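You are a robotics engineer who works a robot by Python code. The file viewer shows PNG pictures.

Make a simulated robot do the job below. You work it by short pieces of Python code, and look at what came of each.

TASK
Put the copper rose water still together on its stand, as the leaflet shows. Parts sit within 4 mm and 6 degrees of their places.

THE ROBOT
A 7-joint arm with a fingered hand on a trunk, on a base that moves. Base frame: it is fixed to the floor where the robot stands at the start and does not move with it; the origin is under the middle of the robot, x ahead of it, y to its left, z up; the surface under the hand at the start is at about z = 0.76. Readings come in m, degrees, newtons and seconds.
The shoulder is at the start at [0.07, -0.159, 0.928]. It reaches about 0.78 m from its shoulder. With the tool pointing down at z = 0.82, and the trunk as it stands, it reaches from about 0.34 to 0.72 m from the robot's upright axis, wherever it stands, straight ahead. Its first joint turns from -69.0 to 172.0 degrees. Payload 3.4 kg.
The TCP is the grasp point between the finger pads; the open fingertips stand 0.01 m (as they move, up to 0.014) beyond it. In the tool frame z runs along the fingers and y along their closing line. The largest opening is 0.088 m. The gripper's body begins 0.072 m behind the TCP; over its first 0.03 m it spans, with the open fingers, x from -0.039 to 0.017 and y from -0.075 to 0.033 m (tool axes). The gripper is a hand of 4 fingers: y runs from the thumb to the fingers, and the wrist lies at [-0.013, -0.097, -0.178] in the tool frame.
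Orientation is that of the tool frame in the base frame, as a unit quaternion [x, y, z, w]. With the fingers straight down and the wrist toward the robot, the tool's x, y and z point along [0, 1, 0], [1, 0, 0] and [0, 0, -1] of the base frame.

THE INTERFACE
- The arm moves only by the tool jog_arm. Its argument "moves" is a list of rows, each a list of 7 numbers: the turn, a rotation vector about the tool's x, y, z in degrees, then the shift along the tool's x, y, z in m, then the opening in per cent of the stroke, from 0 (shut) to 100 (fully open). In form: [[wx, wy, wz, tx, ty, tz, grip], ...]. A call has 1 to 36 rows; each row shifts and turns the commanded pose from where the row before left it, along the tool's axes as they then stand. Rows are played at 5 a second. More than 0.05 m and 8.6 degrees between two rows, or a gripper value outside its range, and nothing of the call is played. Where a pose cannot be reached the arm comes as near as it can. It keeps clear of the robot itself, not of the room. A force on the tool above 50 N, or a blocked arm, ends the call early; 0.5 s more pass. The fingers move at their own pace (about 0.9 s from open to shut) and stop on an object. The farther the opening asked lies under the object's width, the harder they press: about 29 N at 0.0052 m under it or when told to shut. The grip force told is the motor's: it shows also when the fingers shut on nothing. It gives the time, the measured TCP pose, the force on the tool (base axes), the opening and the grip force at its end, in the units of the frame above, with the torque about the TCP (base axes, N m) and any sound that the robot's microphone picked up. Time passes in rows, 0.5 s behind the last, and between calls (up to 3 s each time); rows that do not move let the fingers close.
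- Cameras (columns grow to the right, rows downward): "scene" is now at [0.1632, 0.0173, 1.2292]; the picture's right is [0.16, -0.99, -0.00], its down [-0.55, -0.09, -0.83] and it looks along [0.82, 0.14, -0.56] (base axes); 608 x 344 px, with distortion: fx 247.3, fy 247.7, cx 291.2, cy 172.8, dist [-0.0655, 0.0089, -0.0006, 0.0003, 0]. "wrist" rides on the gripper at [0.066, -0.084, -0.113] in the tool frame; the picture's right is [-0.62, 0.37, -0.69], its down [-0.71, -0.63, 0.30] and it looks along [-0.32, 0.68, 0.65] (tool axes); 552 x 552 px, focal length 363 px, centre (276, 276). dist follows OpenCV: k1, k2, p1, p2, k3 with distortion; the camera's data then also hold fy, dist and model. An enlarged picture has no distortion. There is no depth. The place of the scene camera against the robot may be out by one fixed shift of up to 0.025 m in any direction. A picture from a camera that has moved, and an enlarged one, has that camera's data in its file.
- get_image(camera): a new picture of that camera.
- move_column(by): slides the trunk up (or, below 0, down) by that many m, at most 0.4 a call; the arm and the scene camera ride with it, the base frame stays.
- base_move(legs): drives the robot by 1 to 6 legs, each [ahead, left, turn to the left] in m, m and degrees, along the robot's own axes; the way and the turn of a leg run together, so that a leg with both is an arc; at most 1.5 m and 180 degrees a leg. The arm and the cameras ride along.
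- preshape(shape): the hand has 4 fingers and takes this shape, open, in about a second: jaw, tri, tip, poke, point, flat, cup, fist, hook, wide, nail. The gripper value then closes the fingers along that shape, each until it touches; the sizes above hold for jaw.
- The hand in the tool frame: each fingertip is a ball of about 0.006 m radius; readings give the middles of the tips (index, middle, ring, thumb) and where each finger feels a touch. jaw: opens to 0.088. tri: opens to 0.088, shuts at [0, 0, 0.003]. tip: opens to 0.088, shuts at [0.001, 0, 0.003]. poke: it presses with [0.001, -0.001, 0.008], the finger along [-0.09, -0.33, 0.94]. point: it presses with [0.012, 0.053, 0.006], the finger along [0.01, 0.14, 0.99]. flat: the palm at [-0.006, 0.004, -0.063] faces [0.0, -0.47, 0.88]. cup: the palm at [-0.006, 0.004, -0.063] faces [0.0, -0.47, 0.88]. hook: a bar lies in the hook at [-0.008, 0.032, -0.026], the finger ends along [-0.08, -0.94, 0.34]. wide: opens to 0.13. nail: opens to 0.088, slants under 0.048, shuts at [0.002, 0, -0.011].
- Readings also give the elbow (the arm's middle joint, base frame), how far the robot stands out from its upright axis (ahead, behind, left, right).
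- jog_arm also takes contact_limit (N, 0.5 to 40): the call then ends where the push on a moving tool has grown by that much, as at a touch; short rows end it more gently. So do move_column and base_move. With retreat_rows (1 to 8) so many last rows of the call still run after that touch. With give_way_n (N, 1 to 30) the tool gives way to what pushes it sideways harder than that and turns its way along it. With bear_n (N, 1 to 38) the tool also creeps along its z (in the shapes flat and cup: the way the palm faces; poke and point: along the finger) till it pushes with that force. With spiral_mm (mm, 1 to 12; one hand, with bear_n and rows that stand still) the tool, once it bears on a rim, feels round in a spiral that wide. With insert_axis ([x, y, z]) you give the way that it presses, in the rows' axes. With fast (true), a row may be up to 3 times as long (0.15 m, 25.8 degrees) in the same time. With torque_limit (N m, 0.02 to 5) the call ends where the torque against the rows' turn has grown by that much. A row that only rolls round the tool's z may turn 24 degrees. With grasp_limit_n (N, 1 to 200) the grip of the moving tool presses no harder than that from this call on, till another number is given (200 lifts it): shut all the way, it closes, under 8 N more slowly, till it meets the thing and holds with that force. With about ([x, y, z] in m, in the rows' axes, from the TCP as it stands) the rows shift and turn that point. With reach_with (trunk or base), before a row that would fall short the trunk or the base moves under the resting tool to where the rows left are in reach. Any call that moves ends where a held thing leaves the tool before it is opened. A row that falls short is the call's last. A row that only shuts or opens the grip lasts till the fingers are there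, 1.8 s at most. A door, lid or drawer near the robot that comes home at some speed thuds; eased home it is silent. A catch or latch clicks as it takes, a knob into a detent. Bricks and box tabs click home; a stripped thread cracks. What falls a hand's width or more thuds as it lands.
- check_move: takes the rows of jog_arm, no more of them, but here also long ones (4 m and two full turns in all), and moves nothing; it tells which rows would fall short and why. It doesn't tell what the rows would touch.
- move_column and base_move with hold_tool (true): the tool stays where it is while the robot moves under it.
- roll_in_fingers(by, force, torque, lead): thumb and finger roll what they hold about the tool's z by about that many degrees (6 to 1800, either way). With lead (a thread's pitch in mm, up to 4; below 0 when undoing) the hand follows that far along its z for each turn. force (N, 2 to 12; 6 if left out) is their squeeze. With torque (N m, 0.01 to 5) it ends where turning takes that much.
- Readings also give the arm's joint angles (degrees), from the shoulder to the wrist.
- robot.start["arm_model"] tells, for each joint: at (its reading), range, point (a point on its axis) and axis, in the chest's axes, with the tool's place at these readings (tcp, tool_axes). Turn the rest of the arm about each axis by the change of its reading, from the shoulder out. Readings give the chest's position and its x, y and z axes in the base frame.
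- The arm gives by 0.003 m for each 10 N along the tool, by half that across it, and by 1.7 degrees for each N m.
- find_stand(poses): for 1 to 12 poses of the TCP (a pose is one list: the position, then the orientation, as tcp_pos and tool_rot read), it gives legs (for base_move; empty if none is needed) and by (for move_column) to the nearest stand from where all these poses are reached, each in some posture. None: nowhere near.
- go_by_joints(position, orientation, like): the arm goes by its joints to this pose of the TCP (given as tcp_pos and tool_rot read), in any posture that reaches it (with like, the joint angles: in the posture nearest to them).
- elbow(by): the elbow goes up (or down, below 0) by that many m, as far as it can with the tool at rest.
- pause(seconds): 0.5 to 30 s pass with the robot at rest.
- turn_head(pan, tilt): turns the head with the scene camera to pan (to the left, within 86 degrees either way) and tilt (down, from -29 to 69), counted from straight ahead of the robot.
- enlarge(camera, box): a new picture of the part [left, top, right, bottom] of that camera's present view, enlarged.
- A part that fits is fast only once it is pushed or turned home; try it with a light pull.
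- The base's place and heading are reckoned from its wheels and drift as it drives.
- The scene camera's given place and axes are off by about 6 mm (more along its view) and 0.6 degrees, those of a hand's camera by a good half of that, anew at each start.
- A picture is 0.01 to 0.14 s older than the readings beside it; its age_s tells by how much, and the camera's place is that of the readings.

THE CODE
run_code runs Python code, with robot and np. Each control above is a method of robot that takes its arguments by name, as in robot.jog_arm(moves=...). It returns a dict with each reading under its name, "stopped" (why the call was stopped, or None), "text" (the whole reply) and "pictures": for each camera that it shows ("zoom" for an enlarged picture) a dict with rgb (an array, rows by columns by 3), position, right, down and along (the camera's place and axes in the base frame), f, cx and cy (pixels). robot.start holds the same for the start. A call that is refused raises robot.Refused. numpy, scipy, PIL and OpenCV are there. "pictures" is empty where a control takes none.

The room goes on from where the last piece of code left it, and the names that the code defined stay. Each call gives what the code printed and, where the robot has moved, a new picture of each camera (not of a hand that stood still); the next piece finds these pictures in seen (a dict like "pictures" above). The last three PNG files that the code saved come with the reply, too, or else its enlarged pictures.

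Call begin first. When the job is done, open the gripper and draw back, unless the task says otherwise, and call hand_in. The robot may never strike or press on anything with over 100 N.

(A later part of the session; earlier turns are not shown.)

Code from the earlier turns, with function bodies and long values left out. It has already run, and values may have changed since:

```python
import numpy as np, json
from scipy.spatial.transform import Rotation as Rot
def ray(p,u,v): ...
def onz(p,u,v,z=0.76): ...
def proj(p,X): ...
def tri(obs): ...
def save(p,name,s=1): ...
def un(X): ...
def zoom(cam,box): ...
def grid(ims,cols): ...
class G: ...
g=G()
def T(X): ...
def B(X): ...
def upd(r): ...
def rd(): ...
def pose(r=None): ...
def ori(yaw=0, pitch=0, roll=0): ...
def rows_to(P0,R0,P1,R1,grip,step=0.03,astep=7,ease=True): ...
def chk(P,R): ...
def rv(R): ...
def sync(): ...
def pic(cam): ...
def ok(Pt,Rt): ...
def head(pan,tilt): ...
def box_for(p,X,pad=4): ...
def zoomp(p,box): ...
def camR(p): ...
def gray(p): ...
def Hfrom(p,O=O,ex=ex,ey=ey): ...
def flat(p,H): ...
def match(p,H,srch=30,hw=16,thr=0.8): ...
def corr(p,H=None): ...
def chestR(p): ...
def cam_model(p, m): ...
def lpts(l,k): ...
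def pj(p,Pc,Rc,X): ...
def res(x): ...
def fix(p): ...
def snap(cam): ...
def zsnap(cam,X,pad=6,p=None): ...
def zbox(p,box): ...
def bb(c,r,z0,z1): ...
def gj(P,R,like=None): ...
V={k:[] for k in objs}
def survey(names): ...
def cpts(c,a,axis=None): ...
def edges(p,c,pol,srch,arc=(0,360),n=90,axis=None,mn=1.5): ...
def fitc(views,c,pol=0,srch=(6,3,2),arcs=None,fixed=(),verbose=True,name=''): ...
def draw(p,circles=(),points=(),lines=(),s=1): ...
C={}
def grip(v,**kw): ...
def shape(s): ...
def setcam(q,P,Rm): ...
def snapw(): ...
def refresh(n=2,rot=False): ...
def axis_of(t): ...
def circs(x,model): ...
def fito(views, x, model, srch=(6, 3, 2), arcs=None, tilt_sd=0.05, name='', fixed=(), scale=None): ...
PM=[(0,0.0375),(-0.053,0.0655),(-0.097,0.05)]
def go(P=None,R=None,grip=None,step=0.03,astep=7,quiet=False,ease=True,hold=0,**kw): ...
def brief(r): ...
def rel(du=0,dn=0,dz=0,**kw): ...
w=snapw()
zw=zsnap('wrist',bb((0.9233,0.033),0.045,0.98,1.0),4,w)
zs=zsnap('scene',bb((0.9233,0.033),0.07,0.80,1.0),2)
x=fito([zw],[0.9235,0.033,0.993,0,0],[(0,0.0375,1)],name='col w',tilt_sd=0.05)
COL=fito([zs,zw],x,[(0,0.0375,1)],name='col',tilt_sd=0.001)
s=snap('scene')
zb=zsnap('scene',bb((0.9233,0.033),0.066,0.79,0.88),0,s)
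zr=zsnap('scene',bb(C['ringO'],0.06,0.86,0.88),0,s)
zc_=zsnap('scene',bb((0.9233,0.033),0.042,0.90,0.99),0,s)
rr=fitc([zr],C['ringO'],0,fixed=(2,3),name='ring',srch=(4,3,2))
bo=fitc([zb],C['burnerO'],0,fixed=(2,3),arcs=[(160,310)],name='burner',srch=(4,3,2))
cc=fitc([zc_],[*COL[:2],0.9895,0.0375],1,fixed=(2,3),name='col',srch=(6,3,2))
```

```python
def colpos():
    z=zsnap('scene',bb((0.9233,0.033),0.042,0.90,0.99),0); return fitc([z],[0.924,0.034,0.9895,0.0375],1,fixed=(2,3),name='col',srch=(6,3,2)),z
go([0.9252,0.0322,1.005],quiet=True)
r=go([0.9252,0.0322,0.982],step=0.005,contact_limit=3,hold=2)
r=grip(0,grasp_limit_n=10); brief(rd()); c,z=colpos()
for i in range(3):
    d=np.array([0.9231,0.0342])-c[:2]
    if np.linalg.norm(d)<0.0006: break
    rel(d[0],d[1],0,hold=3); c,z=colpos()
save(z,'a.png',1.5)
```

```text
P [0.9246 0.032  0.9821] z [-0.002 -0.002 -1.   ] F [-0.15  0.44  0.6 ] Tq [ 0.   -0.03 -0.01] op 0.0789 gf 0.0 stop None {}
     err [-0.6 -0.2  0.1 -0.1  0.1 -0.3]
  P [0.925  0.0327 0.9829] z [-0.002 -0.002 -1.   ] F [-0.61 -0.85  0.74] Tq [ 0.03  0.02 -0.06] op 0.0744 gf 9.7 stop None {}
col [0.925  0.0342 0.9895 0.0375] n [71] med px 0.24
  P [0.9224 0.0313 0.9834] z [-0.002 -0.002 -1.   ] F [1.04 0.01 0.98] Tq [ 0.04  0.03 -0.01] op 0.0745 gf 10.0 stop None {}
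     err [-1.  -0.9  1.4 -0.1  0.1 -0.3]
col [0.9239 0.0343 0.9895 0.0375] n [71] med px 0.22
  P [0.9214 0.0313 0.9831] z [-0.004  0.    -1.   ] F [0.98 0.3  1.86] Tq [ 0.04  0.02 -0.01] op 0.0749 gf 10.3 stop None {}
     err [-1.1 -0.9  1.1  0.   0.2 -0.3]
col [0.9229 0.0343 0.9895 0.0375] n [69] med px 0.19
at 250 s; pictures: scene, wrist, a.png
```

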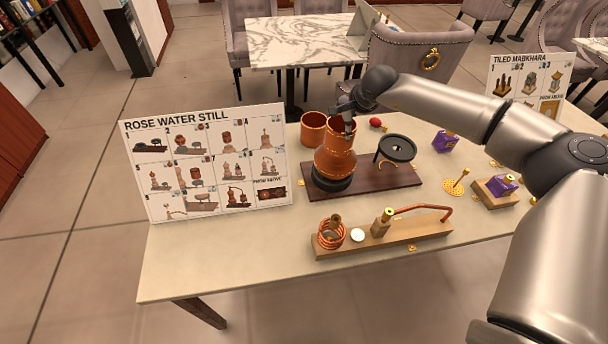

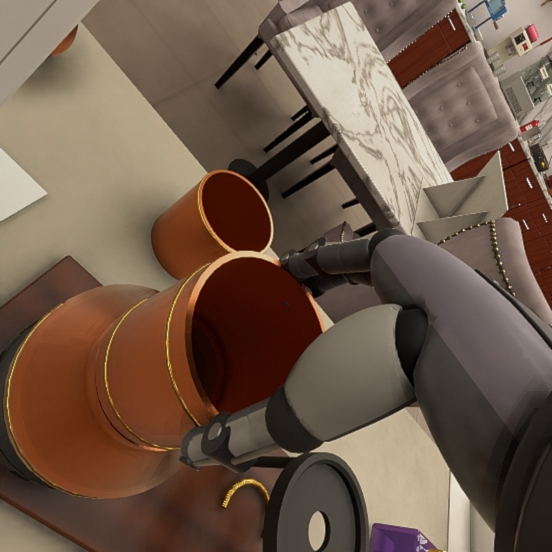

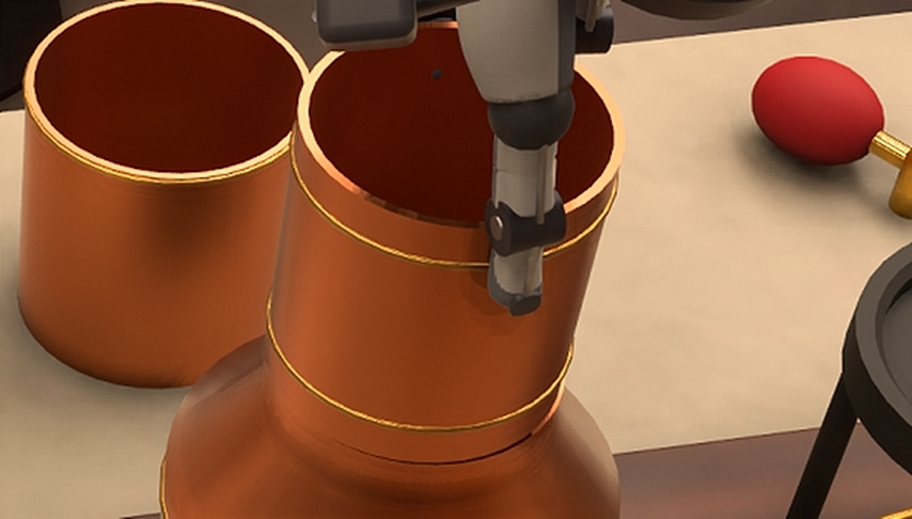

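```python
r=grip(100)
rel(0.0005,0,0.025,step=0.005,contact_limit=4,quiet=True)
rel(0,0,0.05,quiet=True); c,z=colpos()
print(ok([1.316,-0.0745,0.95],ori(-35)),g.chk)
go([1.12,-0.03,1.05],ori(-20),quiet=True)
go([1.316,-0.0745,0.98],ori(-35),grip=55,quiet=True)
r=go([1.316,-0.0745,0.89],hold=2); print(r['joint angles'],T(np.array(r['elbow']))); refresh()
w=snapw(); zw=zsnap('wrist',bb((1.316,-0.0745),0.037,0.755,0.85),4,w)
d=fitc([zw],[1.316,-0.0745,0.7575,0.034],0,fixed=(2,),name='disc',srch=(10,5,2))
k=[d[0],d[1],0.848,0.0078]
save(grid([draw(zw,[d,k,[d[0],d[1],0.833,0.0078]]),draw(V['sieve'][1],[d,k,[d[0],d[1],0.833,0.0078]])],2),'a.png',1.5)
```

```text
col [0.9235 0.0338 0.9895 0.0375] n [90] med px 0.02
True every row is in reach
fingertips at the last pose, as now bent (base frame): [[1.308, 0.279, 0.948], [1.322, 0.273, 0.946], [1.314, 0.217, 0.997], [1.278, 0.183, 0.949]]
  P [ 1.3154 -0.0761  0.8898] z [-0.     0.004 -1.   ] F [ 0.28 -0.1   0.3 ] Tq [ 0.    0.   -0.01] op 0.0487 gf 0.1 stop None {}
     err [-0.6 -1.6 -0.2  0.3  0.  -0.4]
[103.8, 70.1, 51.9, 47.8, 102.6, 38.4, -166.7] [ 1.1148 -0.4096  1.134 ]
disc [ 1.315  -0.0742  0.7575  0.034 ] n [47] med px 0.74
at 261 s; pictures: scene, wrist, a.png
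```

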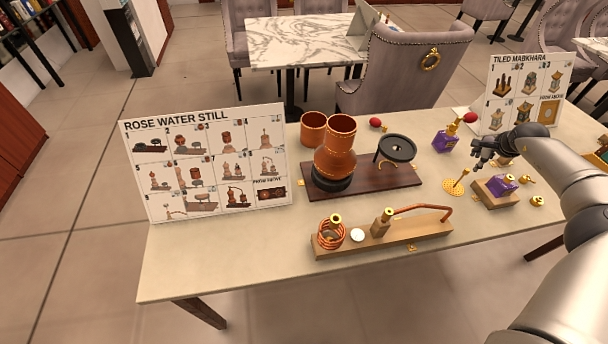

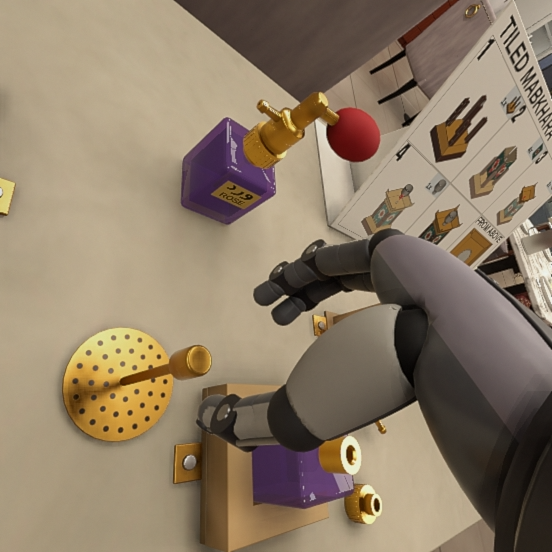

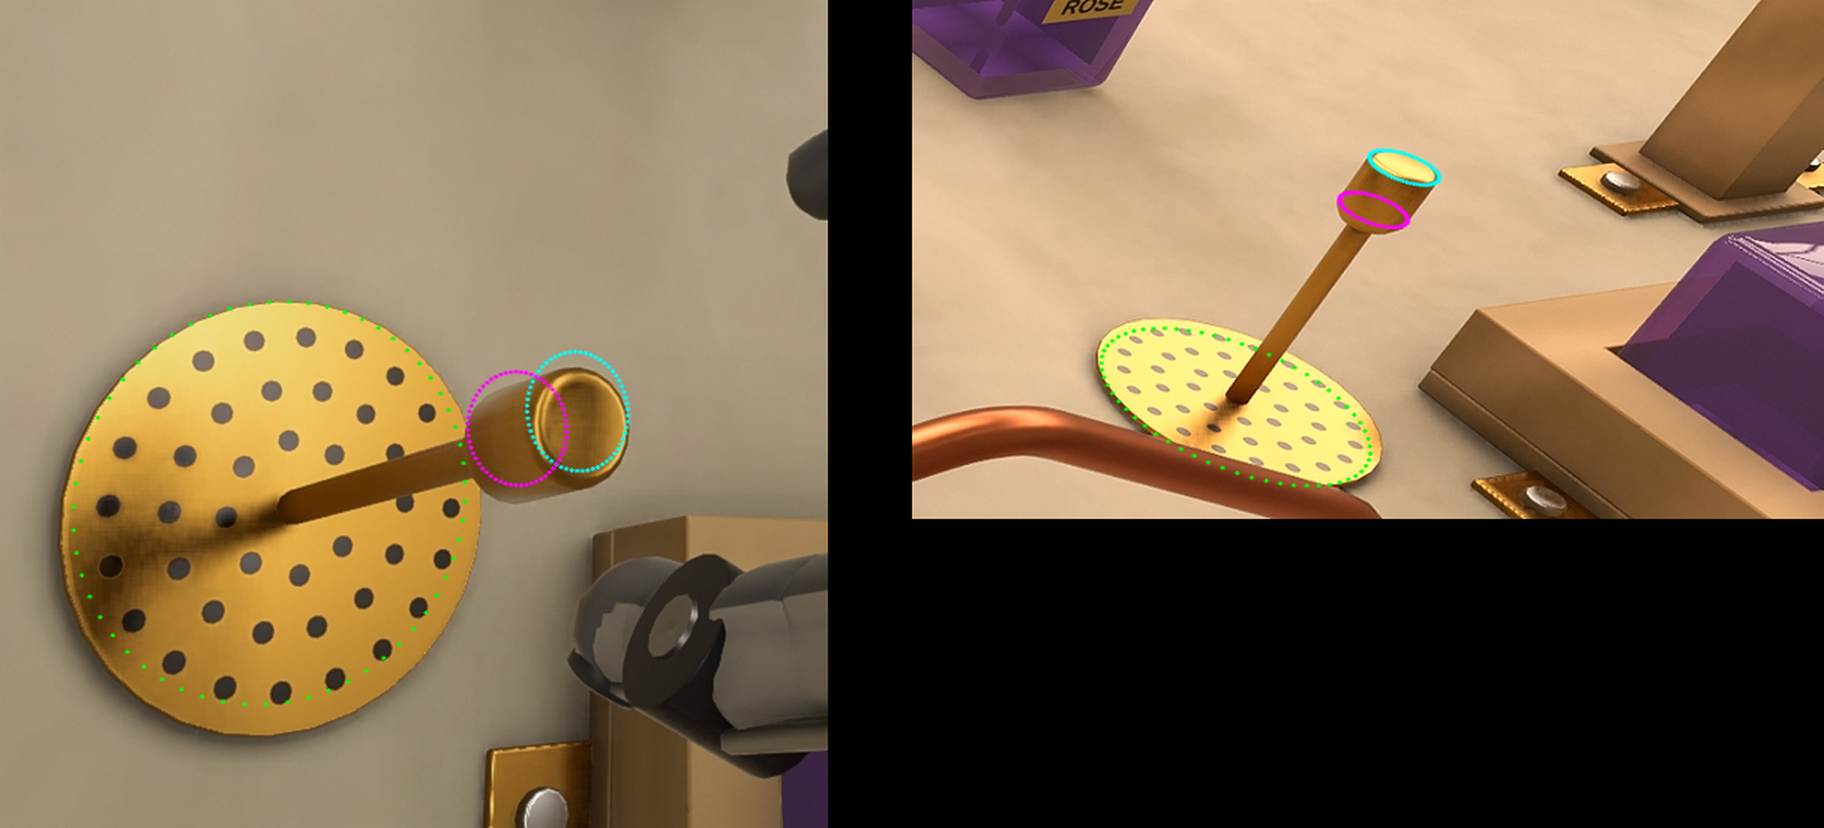

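```python
X=onz(zw,275/1.5,515/1.5,0.760)
d=fitc([zw],[X[0],X[1],0.760,0.0358],0,fixed=(2,),name='disc',srch=(6,3,2))
kn=onz(zw,580/1.5,426/1.5,0.8475); print('knob',kn, tri([(zw,580/1.5,426/1.5),(V['sieve'][1],326,114),(V['sieve'][0],327,132)]))
SV=np.array([(d[0]+kn[0])/2,(d[1]+kn[1])/2])
R=g.cmd[1]; tgt=np.r_[SV,0.8415]-R[:,1]*0.0005
go([tgt[0],tgt[1],0.865],grip=40,quiet=True)
r=go(tgt,step=0.005,contact_limit=3,hold=2)
w0=snapw()
if not r['stopped']:
    r=grip(0,grasp_limit_n=7); r=rd(); brief(r); print(r['fingertips'],r.get('touch'))
    w1=snapw()
    r=rel(0,0,0.02,step=0.005,hold=4); print(r['fingertips'])
    w=snapw(); save(grid([w0['rgb'],w1['rgb'],w['rgb']],3),'a.png',1.1)
```

```text
disc [ 1.3139 -0.0777  0.76    0.0364] n [66] med px 0.54
knob [ 1.3156 -0.076   0.8475] (array([ 1.3144, -0.0749,  0.848 ]), array([0.0015, 0.0009, 0.0012]))
  P [ 1.3138 -0.0755  0.8399] z [-0.     0.004 -1.   ] F [-0.57 -0.41  0.32] Tq [ 0.03 -0.01  0.03] op 0.0347 gf 0.1 stop None {}
     err [-0.7  1.8 -1.6  0.3  0.  -0.4]
  P [ 1.3139 -0.0759  0.8397] z [-0.     0.004 -1.   ] F [-0.15  0.31  0.1 ] Tq [0.01 0.01 0.02] op 0.0076 gf 5.9 stop None {}
[[0.0082, 0.0098, 0.0038], [-0.0071, 0.0092, 0.0027], [-0.0211, -0.0061, -0.0508], [-0.0002, -0.0125, 0.0031]] [[0.005, 0.0083, 0.0039], [-0.0049, 0.0063, 0.0026], None, [0.0008, -0.0076, 0.0024]]
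  P [ 1.3142 -0.0768  0.8592] z [-0.     0.004 -1.   ] F [ 0.26 -0.33 -0.83] Tq [-0.03  0.02 -0.02] op 0.0077 gf 6.9 stop None {}
     err [-0.3  0.4 -2.3  0.3  0.  -0.4]
[[0.0082, 0.0098, 0.0038], [-0.0071, 0.0092, 0.0027], [-0.0208, -0.0041, -0.055], [0.001, -0.0108, 0.0031]]
at 268 s; pictures: scene, wrist, a.png
```

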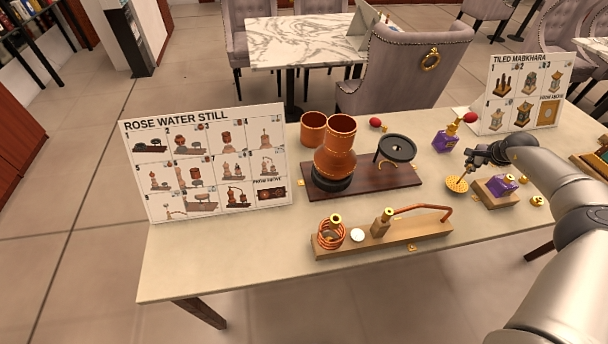

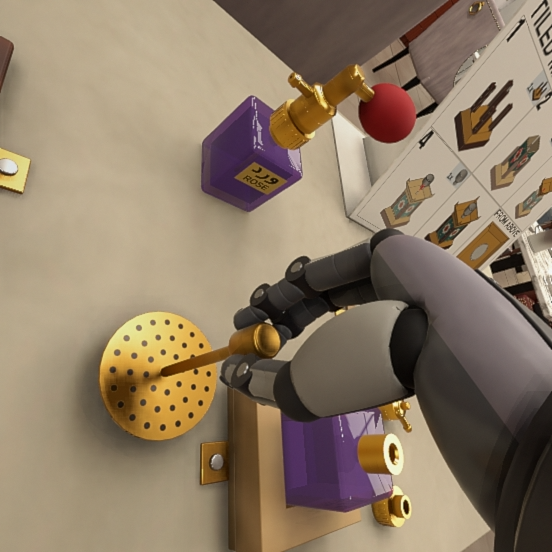

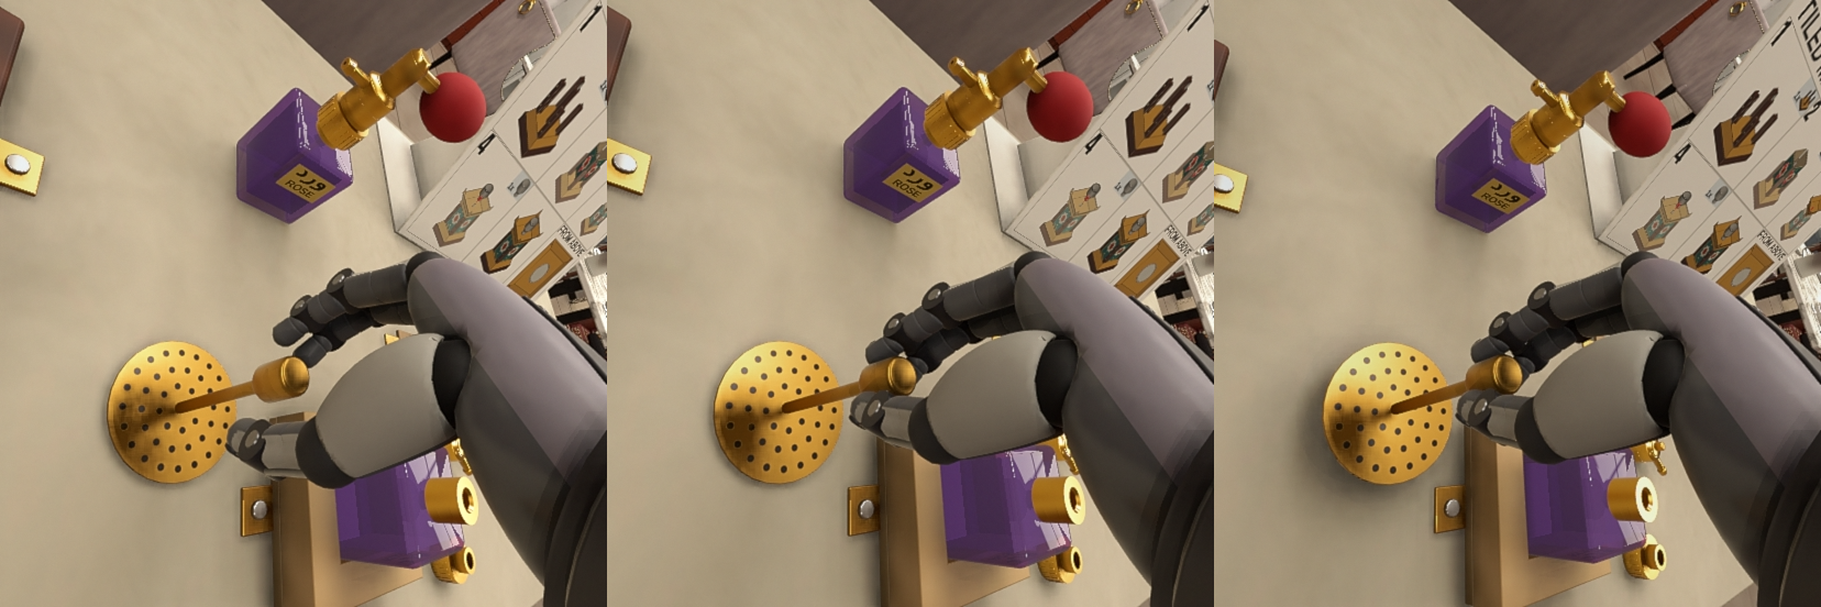

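```python
go([tgt[0],tgt[1],0.98],step=0.015,quiet=True)
go([1.15,-0.02,1.10],ori(-20),step=0.018,astep=3,quiet=True)
r=go([0.9235,0.033,1.10],ori(-5),step=0.018,astep=3,hold=2)
r=go([0.9235,0.033,1.083],step=0.008,hold=2); print(r['joint angles']); refresh()
zs=zsnap('scene',bb((0.9233,0.033),0.042,0.98,1.01),2); w=snapw(); zw=zsnap('wrist',bb((0.9233,0.033),0.042,0.98,1.01),4,w)
save(grid([zs['rgb'],zw['rgb']],2),'a.png',1.5)
zd=g.cmd[0][2]-0.081
for v in (zs,zw):
    a=fitc([v],[0.9235,0.033,zd,0.0362],0,fixed=(2,3),name='disc',srch=(14,6,2))
    b=fitc([v],[0.9235,0.033,0.9895,0.0402],0,fixed=(2,3),name='colO',srch=(5,3,2)); v['a']=a; v['b']=b
save(grid([draw(v,[v['a'],v['b']]) for v in (zs,zw)],2),'b.png',1.5)
```

```text
P [0.9247 0.0352 1.099 ] z [ 0.002 -0.    -1.   ] F [-0.05  0.53 -0.51] Tq [-0.   -0.01  0.01] op 0.009 gf 7.2 stop None {}
     err [ 1.2  2.2 -1.  -0.  -0.1 -0.5]
  P [0.9231 0.0346 1.082 ] z [ 0.002 -0.    -1.   ] F [-0.18 -0.08 -0.98] Tq [-0.03  0.01  0.03] op 0.009 gf 6.9 stop None {}
     err [-0.4  1.6 -1.  -0.  -0.1 -0.5]
[124.5, 43.8, 61.6, 77.0, 92.3, 62.1, -142.1]
disc [0.9248 0.0367 1.001  0.0362] n [71] med px 0.45
colO [0.9236 0.034  0.9895 0.0402] n [63] med px 0.22
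disc [0.926  0.0347 1.001  0.0362] n [73] med px 0.5
colO [0.924  0.0316 0.9895 0.0402] n [66] med px 0.43
at 279 s; pictures: scene, wrist, a.png, b.png
```

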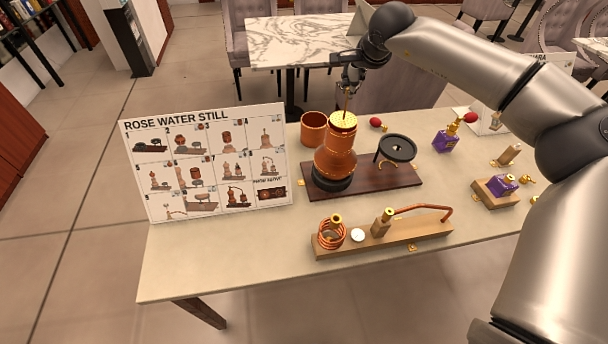

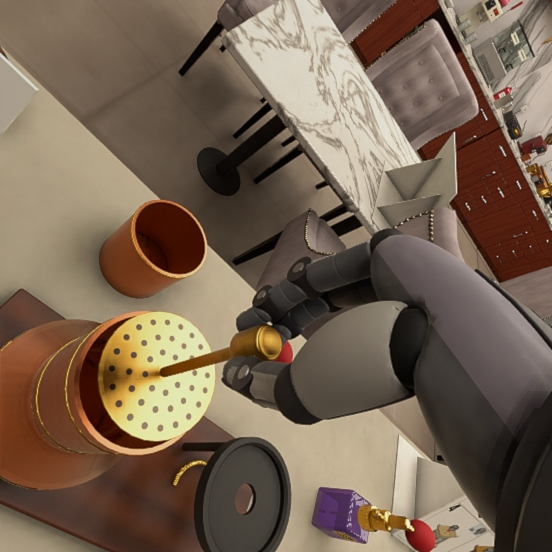

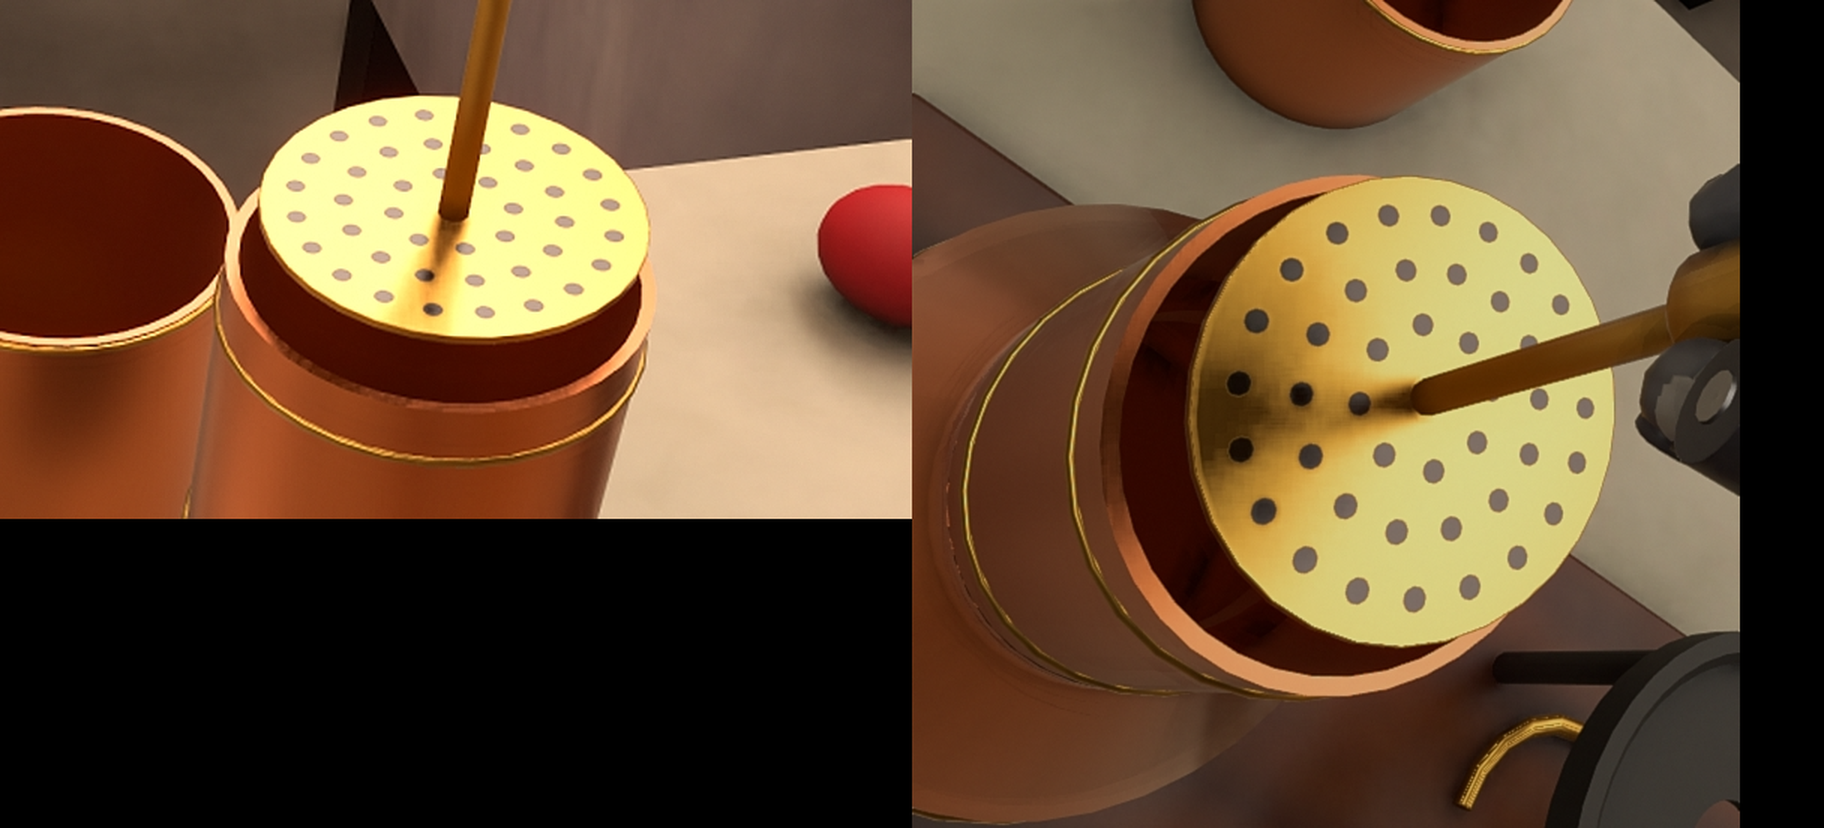

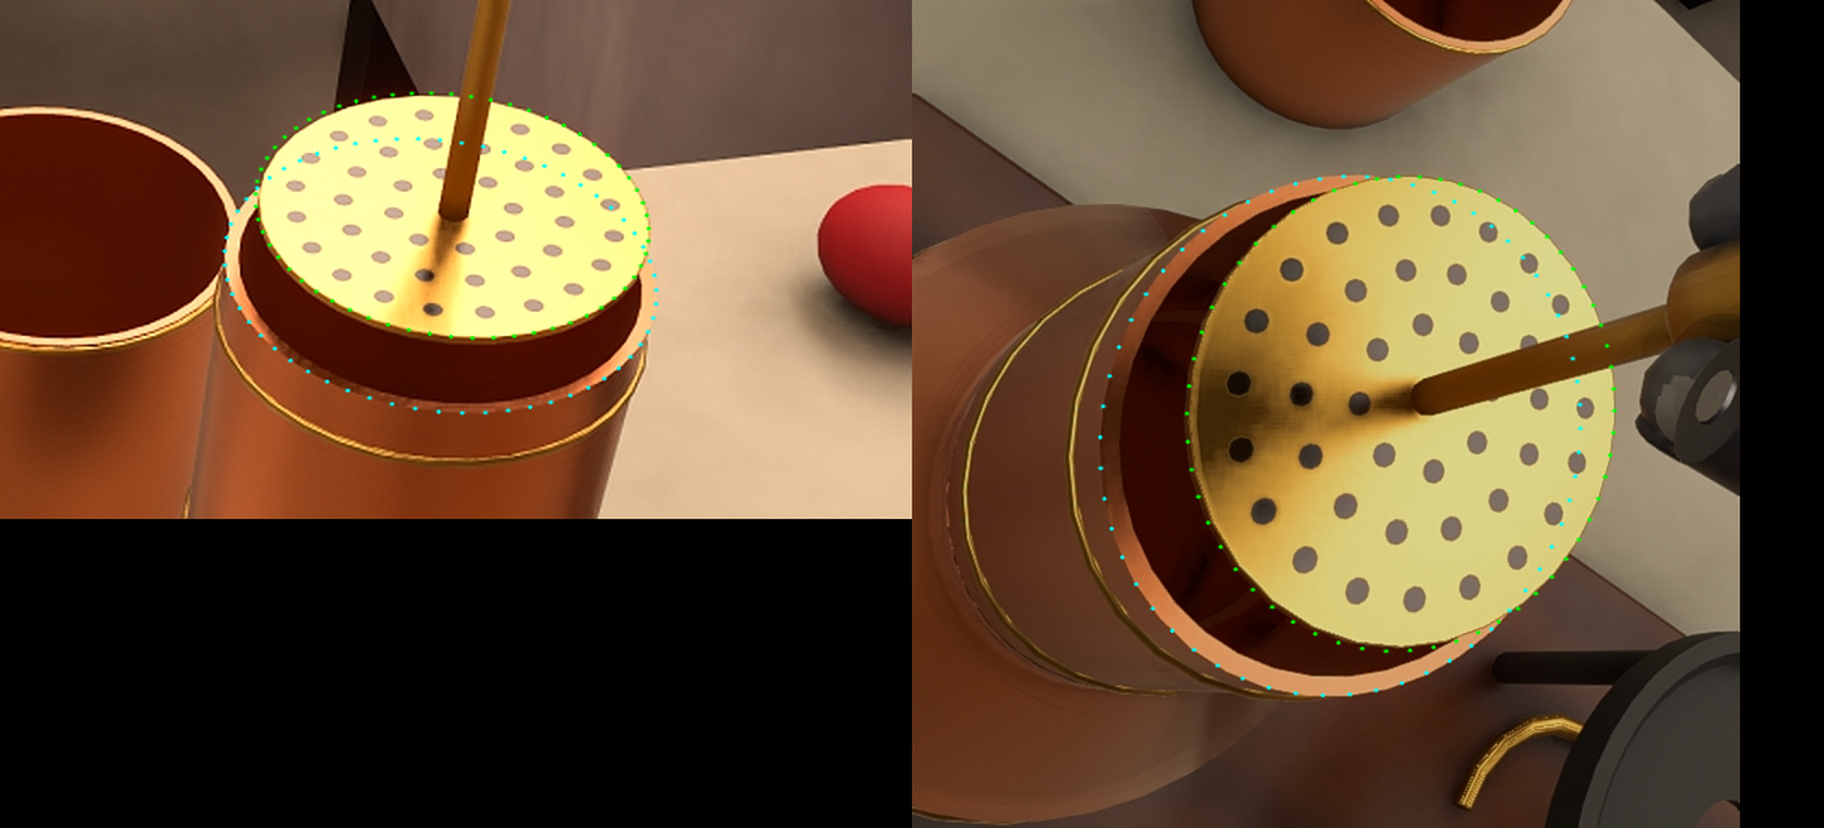

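```python
rel(-0.0017,-0.003,-0.005,step=0.003,contact_limit=2,hold=2)
def disc_check():
    zs=zsnap('scene',bb((0.9233,0.033),0.042,0.98,1.0),2); w=snapw(); zw=zsnap('wrist',bb((0.9233,0.033),0.042,0.98,1.0),4,w)
    zd=g.cmd[0][2]-0.0815
    for v in (zs,zw):
        a=fitc([v],[0.9235,0.033,zd,0.036],0,fixed=(2,3),name='disc',srch=(8,4,2))
        b=fitc([v],[0.9235,0.033,0.9895,0.0402],0,fixed=(2,3),name='colO',srch=(5,3,2)); v['a']=a; v['b']=b
    save(grid([draw(v,[v['a'],v['b']]) for v in (zs,zw)],2),'b.png',1.5)
disc_check()
```

```text
P [0.9227 0.033  1.0778] z [ 0.002 -0.    -1.   ] F [-0.31 -0.15 -0.66] Tq [-0.   -0.01 -0.01] op 0.0086 gf 7.2 stop None {}
     err [ 0.5  1.1  0.8 -0.  -0.1 -0.5]
disc [0.9253 0.0345 0.9955 0.036 ] n [85] med px 0.59
colO [0.9236 0.0337 0.9895 0.0402] n [71] med px 0.24
disc [0.9247 0.0319 0.9955 0.036 ] n [86] med px 0.72
colO [0.9241 0.0337 0.9895 0.0402] n [47] med px 0.49
at 280 s; pictures: scene, wrist, b.png
```

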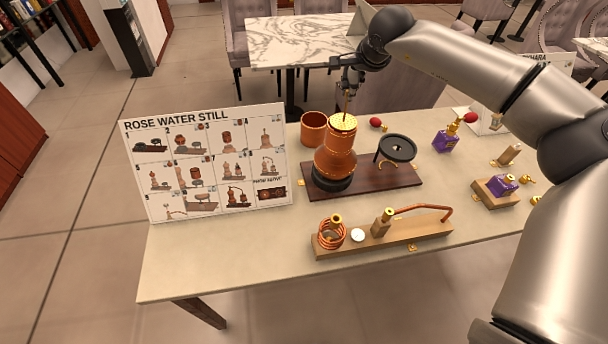

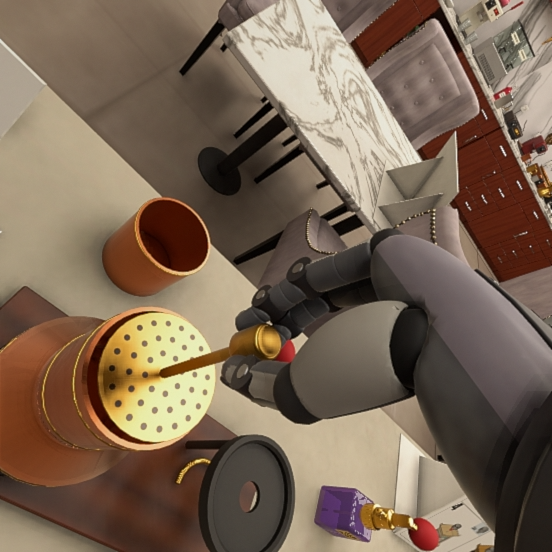

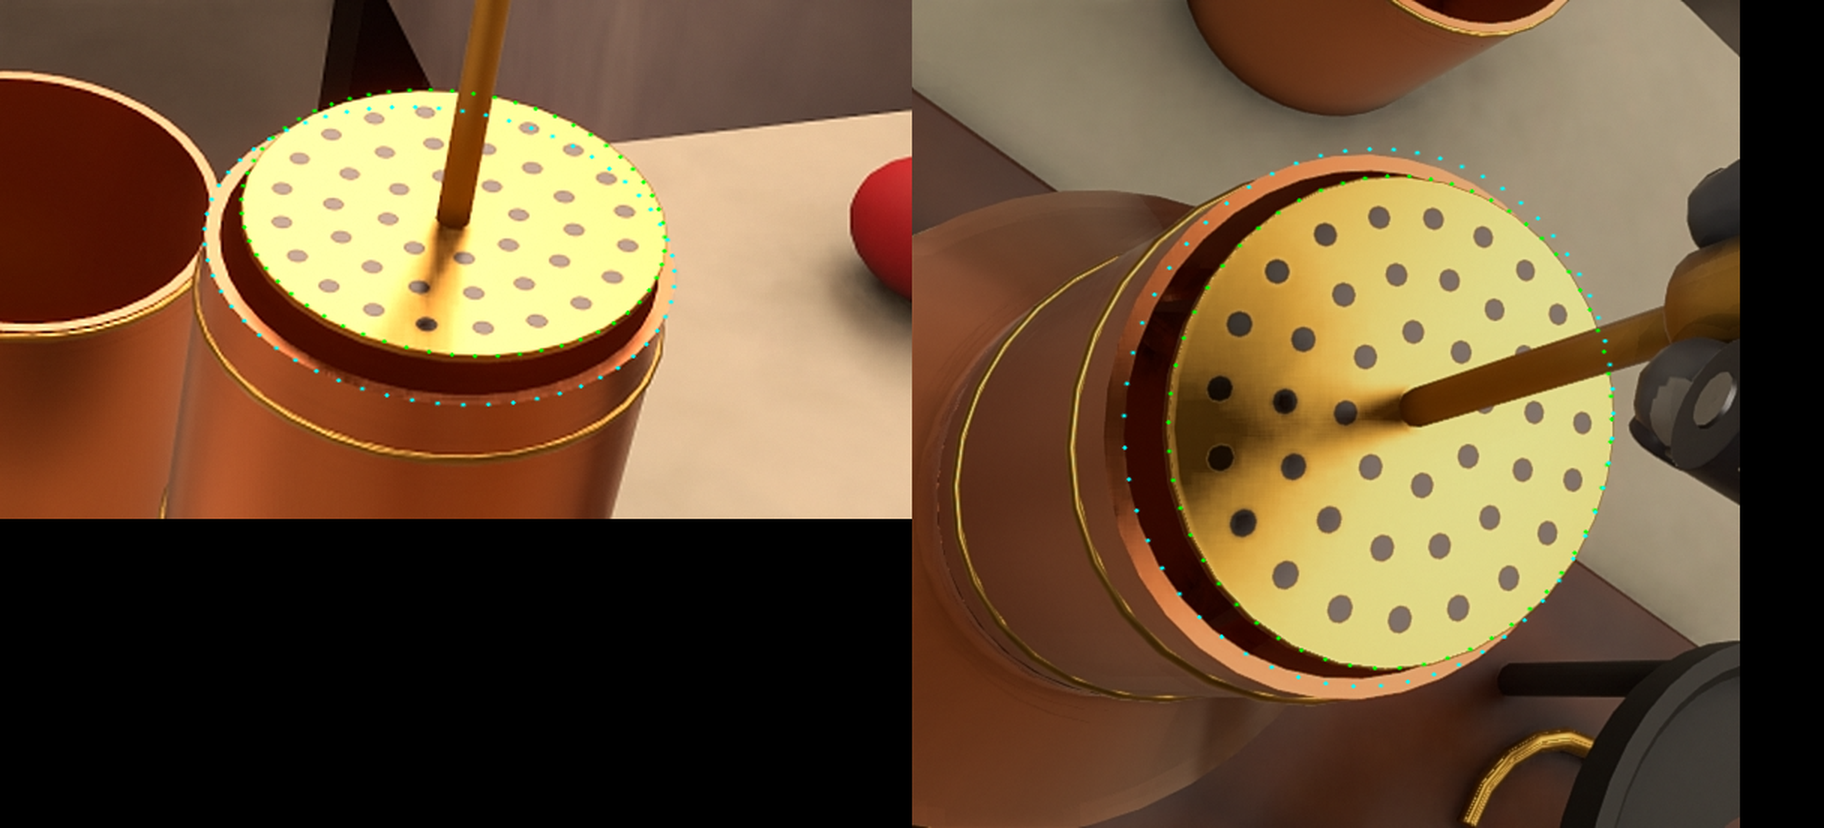

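```python
rel(-0.0012,-0.0003,0,hold=2,quiet=True)
r=rel(0,0,-0.014,step=0.0015,contact_limit=2,ease=False)
w=snapw(); save(zsnap('wrist',bb((0.9233,0.033),0.042,0.97,1.0),4,w),'a.png')
if not r['stopped']:
    r=go([g.cmd[0][0],g.cmd[0][1],1.006],step=0.003,contact_limit=2,ease=False)
    w=snapw(); save(zsnap('wrist',bb((0.9233,0.033),0.042,0.93,1.0),4,w),'b.png')
```

```text
P [0.922  0.0316 1.0639] z [ 0.002 -0.    -1.   ] F [-0.07 -0.29 -0.2 ] Tq [0.02 0.01 0.03] op 0.0086 gf 7.1 stop None {}
     err [ 1.  -0.   0.9 -0.  -0.1 -0.5]
  P [0.9216 0.0325 1.0067] z [ 0.002 -0.    -1.   ] F [-0.48 -0.3  -0.4 ] Tq [-0.03  0.02 -0.01] op 0.0086 gf 7.0 stop None {}
     err [ 0.6  0.9  0.7 -0.  -0.1 -0.5]
at 287 s; pictures: scene, wrist, a.png, b.png
```

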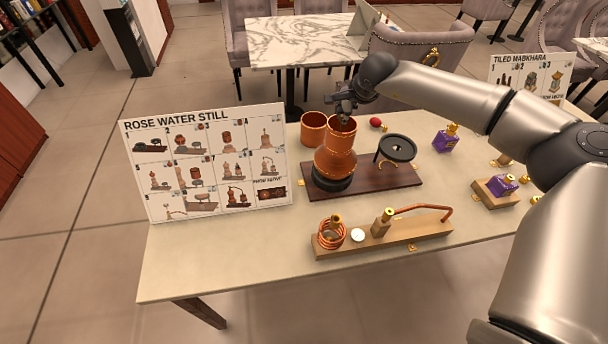

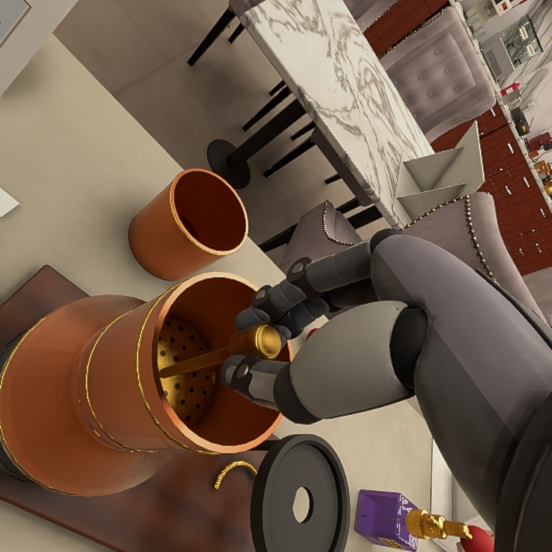

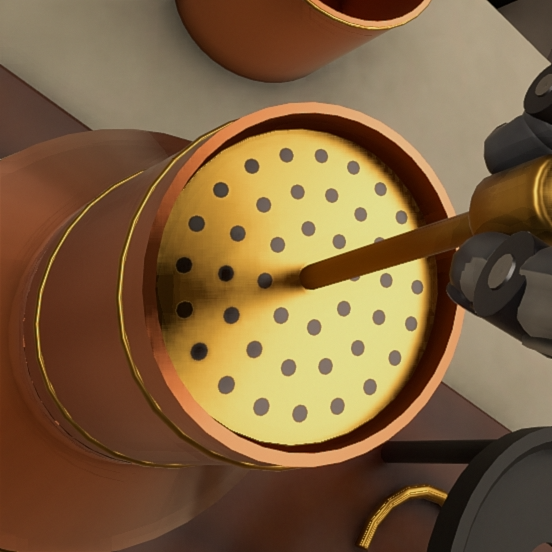

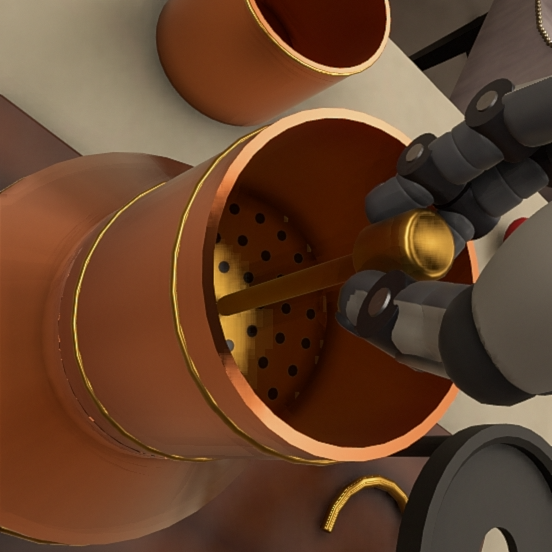

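```python
r=rel(0,0,-0.018,step=0.0015,contact_limit=2,ease=False); brief(rd())
w=snapw(); save(zsnap('wrist',bb((0.9233,0.033),0.042,0.93,1.0),4,w),'b.png',1.4)
```

```text
P [0.9194 0.0306 0.9959] z [ 0.002 -0.    -1.   ] F [ 0.1  -0.44 -0.4 ] Tq [0.01 0.01 0.  ] op 0.0086 gf 7.3 stop stopped in row 10: contact {}
     err [-1.6 -1.   0.  -0.  -0.1 -0.5]
  P [0.9193 0.0305 0.9961] z [ 0.002 -0.    -1.   ] F [0.5  0.13 0.65] Tq [-0.01  0.02  0.04] op 0.0081 gf 7.1 stop None {}
at 290 s; pictures: scene, wrist, b.png
```

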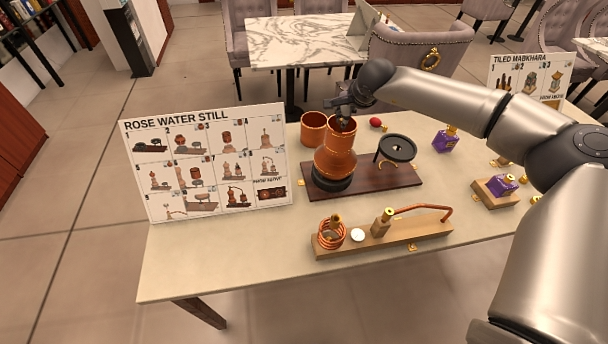

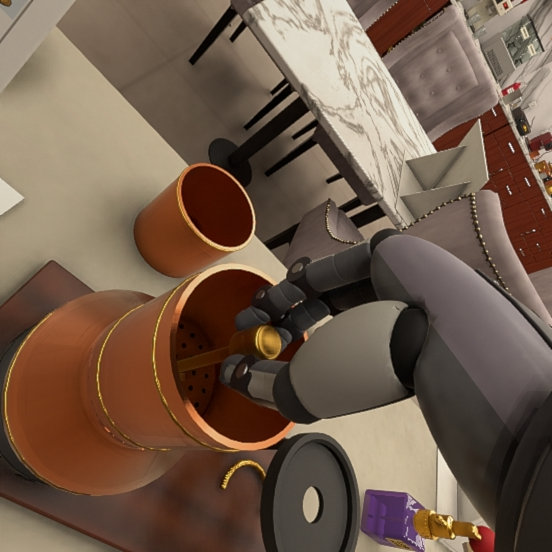

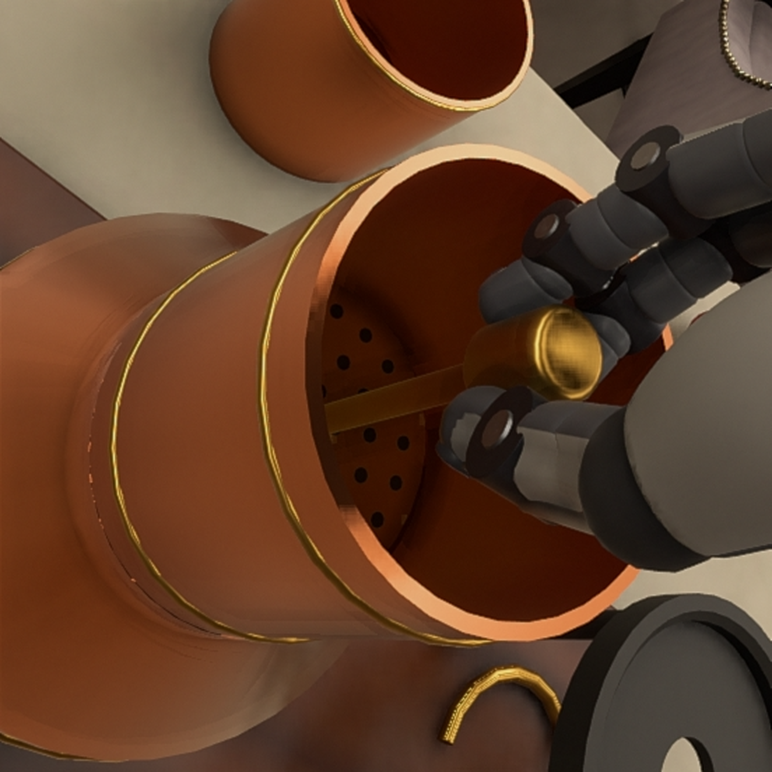

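```python
r=grip(36); brief(rd())
rel(0,0,0.03,step=0.005,contact_limit=3,quiet=True)
r=rel(0,0,0.03,hold=2,grip=70); refresh()
w=snapw(); zw=zsnap('wrist',bb((0.9233,0.033),0.042,0.93,1.0),4,w); c,z=colpos()
kk=[[c[0],c[1],1.004,0.0078],[c[0],c[1],0.915,0.036]]
cw=fitc([zw],[0.9235,0.033,0.9895,0.0375],1,fixed=(2,3),name='colw')
save(grid([draw(z,kk[:1]),draw(zw,[[cw[0],cw[1],1.004,0.0078],[cw[0],cw[1],0.915,0.036]])],2),'a.png',1.5)
```

```text
P [0.9192 0.0306 0.9958] z [ 0.002 -0.    -1.   ] F [-0.42 -0.08 -0.14] Tq [-0.01 -0.02  0.  ] op 0.0304 gf 0.1 stop None {}
  P [0.9201 0.0312 1.0564] z [ 0.002 -0.    -1.   ] F [ 0.02  0.23 -0.24] Tq [0.   0.01 0.  ] op 0.0632 gf 0.0 stop None {}
     err [-0.9 -0.4  0.5 -0.  -0.1 -0.4]
col [0.9235 0.0337 0.9895 0.0375] n [88] med px 0.05
colw [0.9236 0.0326 0.9895 0.0375] n [58] med px 0.39
at 296 s; pictures: scene, wrist, a.png
```

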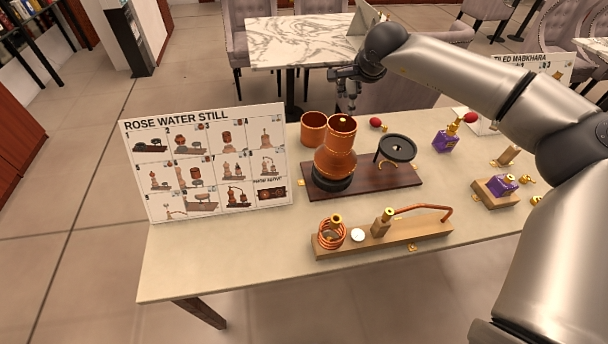

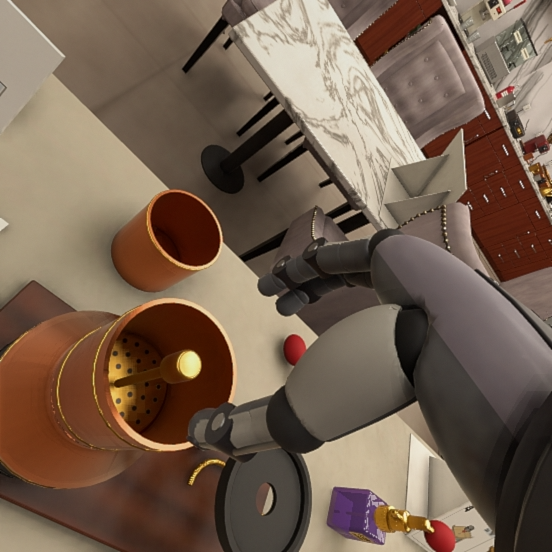

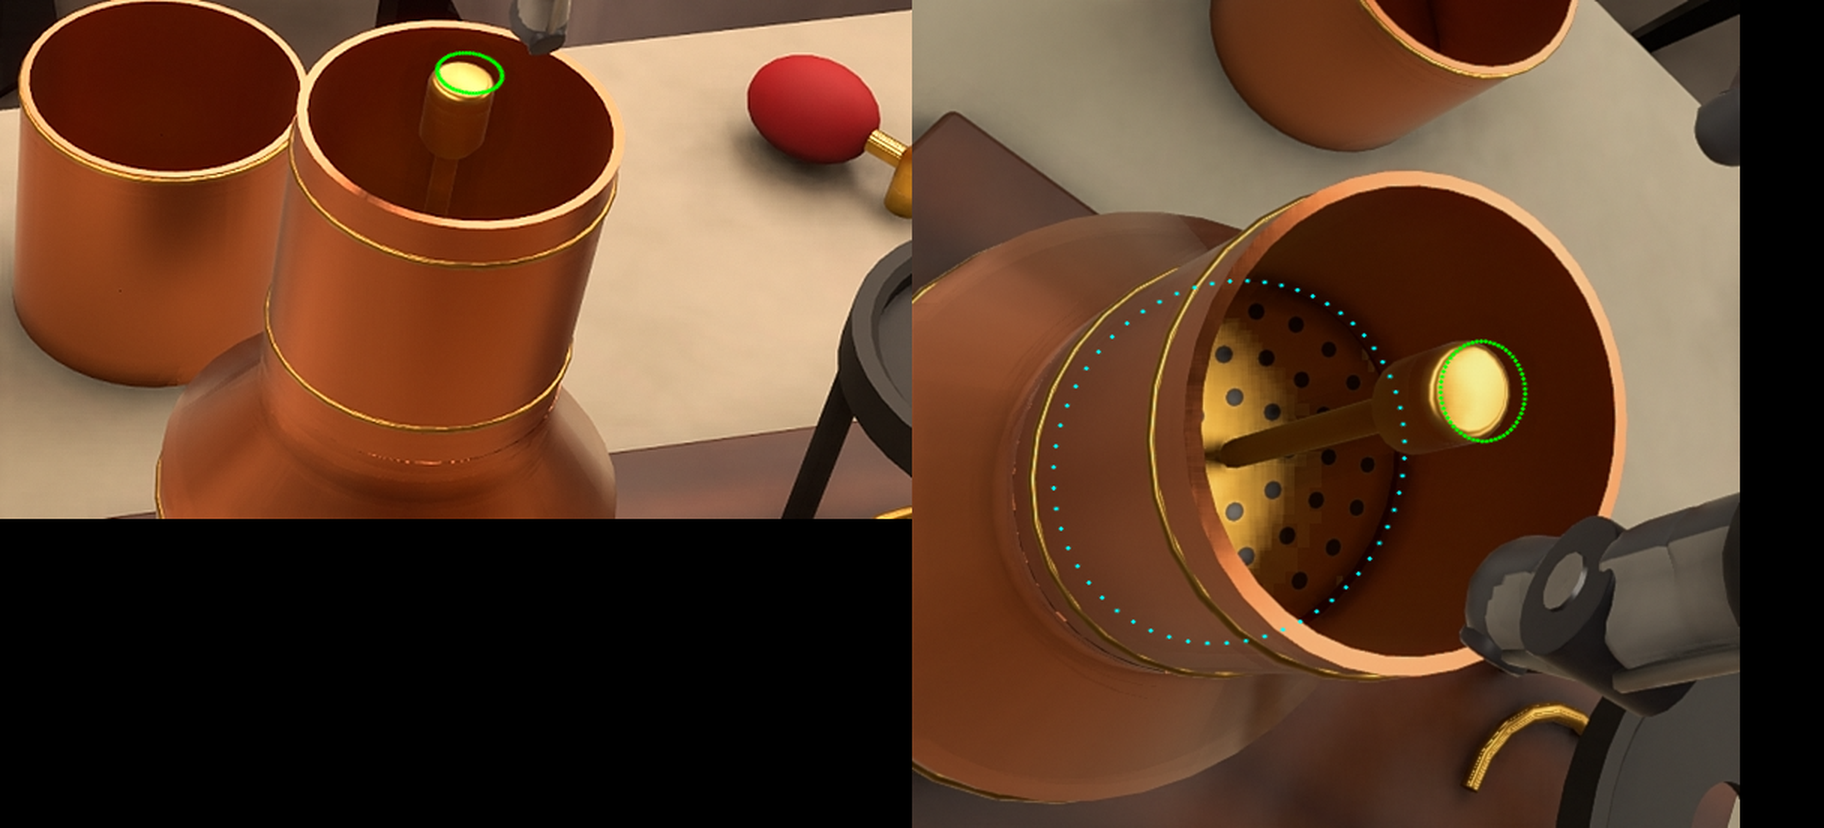

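```python
def base(r=None):
    x,y,h=(r or g.last)['robot x, y, heading']; P=T(np.array([x,y,0.])); a=np.degrees(np.arctan2(*(g.R@np.array([np.cos(np.radians(h)),np.sin(np.radians(h)),0]))[[1,0]]))
    return np.array([P[0],P[1],a])
def Rz(a): return Rot.from_euler('z',a,degrees=True).as_matrix()
def bm(legs,**kw):
    b0=base(); r=upd(robot.base_move(legs=[[float(a) for a in l] for l in legs],**kw)); b1=base()
    if not kw.get('hold_tool'):
        D=Rz(b1[2]-b0[2]); P,R=g.cmd; g.cmd=(D@(P-np.r_[b0[:2],0])+np.r_[b1[:2],0],D@R)
    Pm,Rm=pose(); e=np.r_[(Pm-g.cmd[0])*1000,np.degrees(Rot.from_matrix(Rm@g.cmd[1].T).as_rotvec())]; g.errs=[e]
    print('base',b1,'stop',r['stopped'],'err',e.round(1),r['stands out'])
    if np.linalg.norm(e[:3])>6: sync()
    return r
def bto(u,n,h=None,**kw):
    b0=base(); d=Rz(-b0[2])@np.array([u-b0[0],n-b0[1],0]); legs=[]
    if np.linalg.norm(d)>0.003: legs.append([d[0],d[1],0])
    if h is not None and abs(h-b0[2])>0.3: legs.append([0,0,(h-b0[2]+180)%360-180])
    return bm(legs,**kw)
def col(by,hold=False):
    z0=g.last['chest position'][2]; r=upd(robot.move_column(by=float(by),hold_tool=hold) if hold else robot.move_column(by=float(by)))
    if not hold: g.cmd=(g.cmd[0]+np.array([0,0,by]),g.cmd[1])
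    Pm,Rm=pose(); e=np.r_[(Pm-g.cmd[0])*1000,np.degrees(Rot.from_matrix(Rm@g.cmd[1].T).as_rotvec())]; g.errs=[e]
    print('chest z',r['chest position'][2],'stop',r['stopped'],'err',e.round(1),r['joint angles'])
    if np.linalg.norm(e[:3])>6: sync()
    return r
go([0.9,0.0,1.13],ori(0),quiet=True)
r=go([0.83,-0.11,1.15],ori(0)); print(r['joint angles'],T(np.array(r['elbow'])),r['trunk travel left (down, up)'])
head(60,55); a=snap('scene')
head(0,69); b=snap('scene'); save(grid([a['rgb'],b['rgb']],2),'a.png',1.5)
print(base())
```

```text
  P [ 0.8294 -0.1094  1.1489] z [-0.004  0.    -1.   ] F [-0.41 -0.42  0.7 ] Tq [-0.01  0.01  0.  ] op 0.0632 gf 0.0 stop None {}
     err [-0.6  0.6 -1.1  0.   0.2 -0.4]
[143.4, 50.4, 65.1, 109.6, 95.9, 75.2, -123.5] [ 1.0581 -0.3954  1.2758] [-0.746, 0.094]
[ 0.7016 -0.5914 89.6   ]
at 303 s; pictures: scene, wrist, a.png
```

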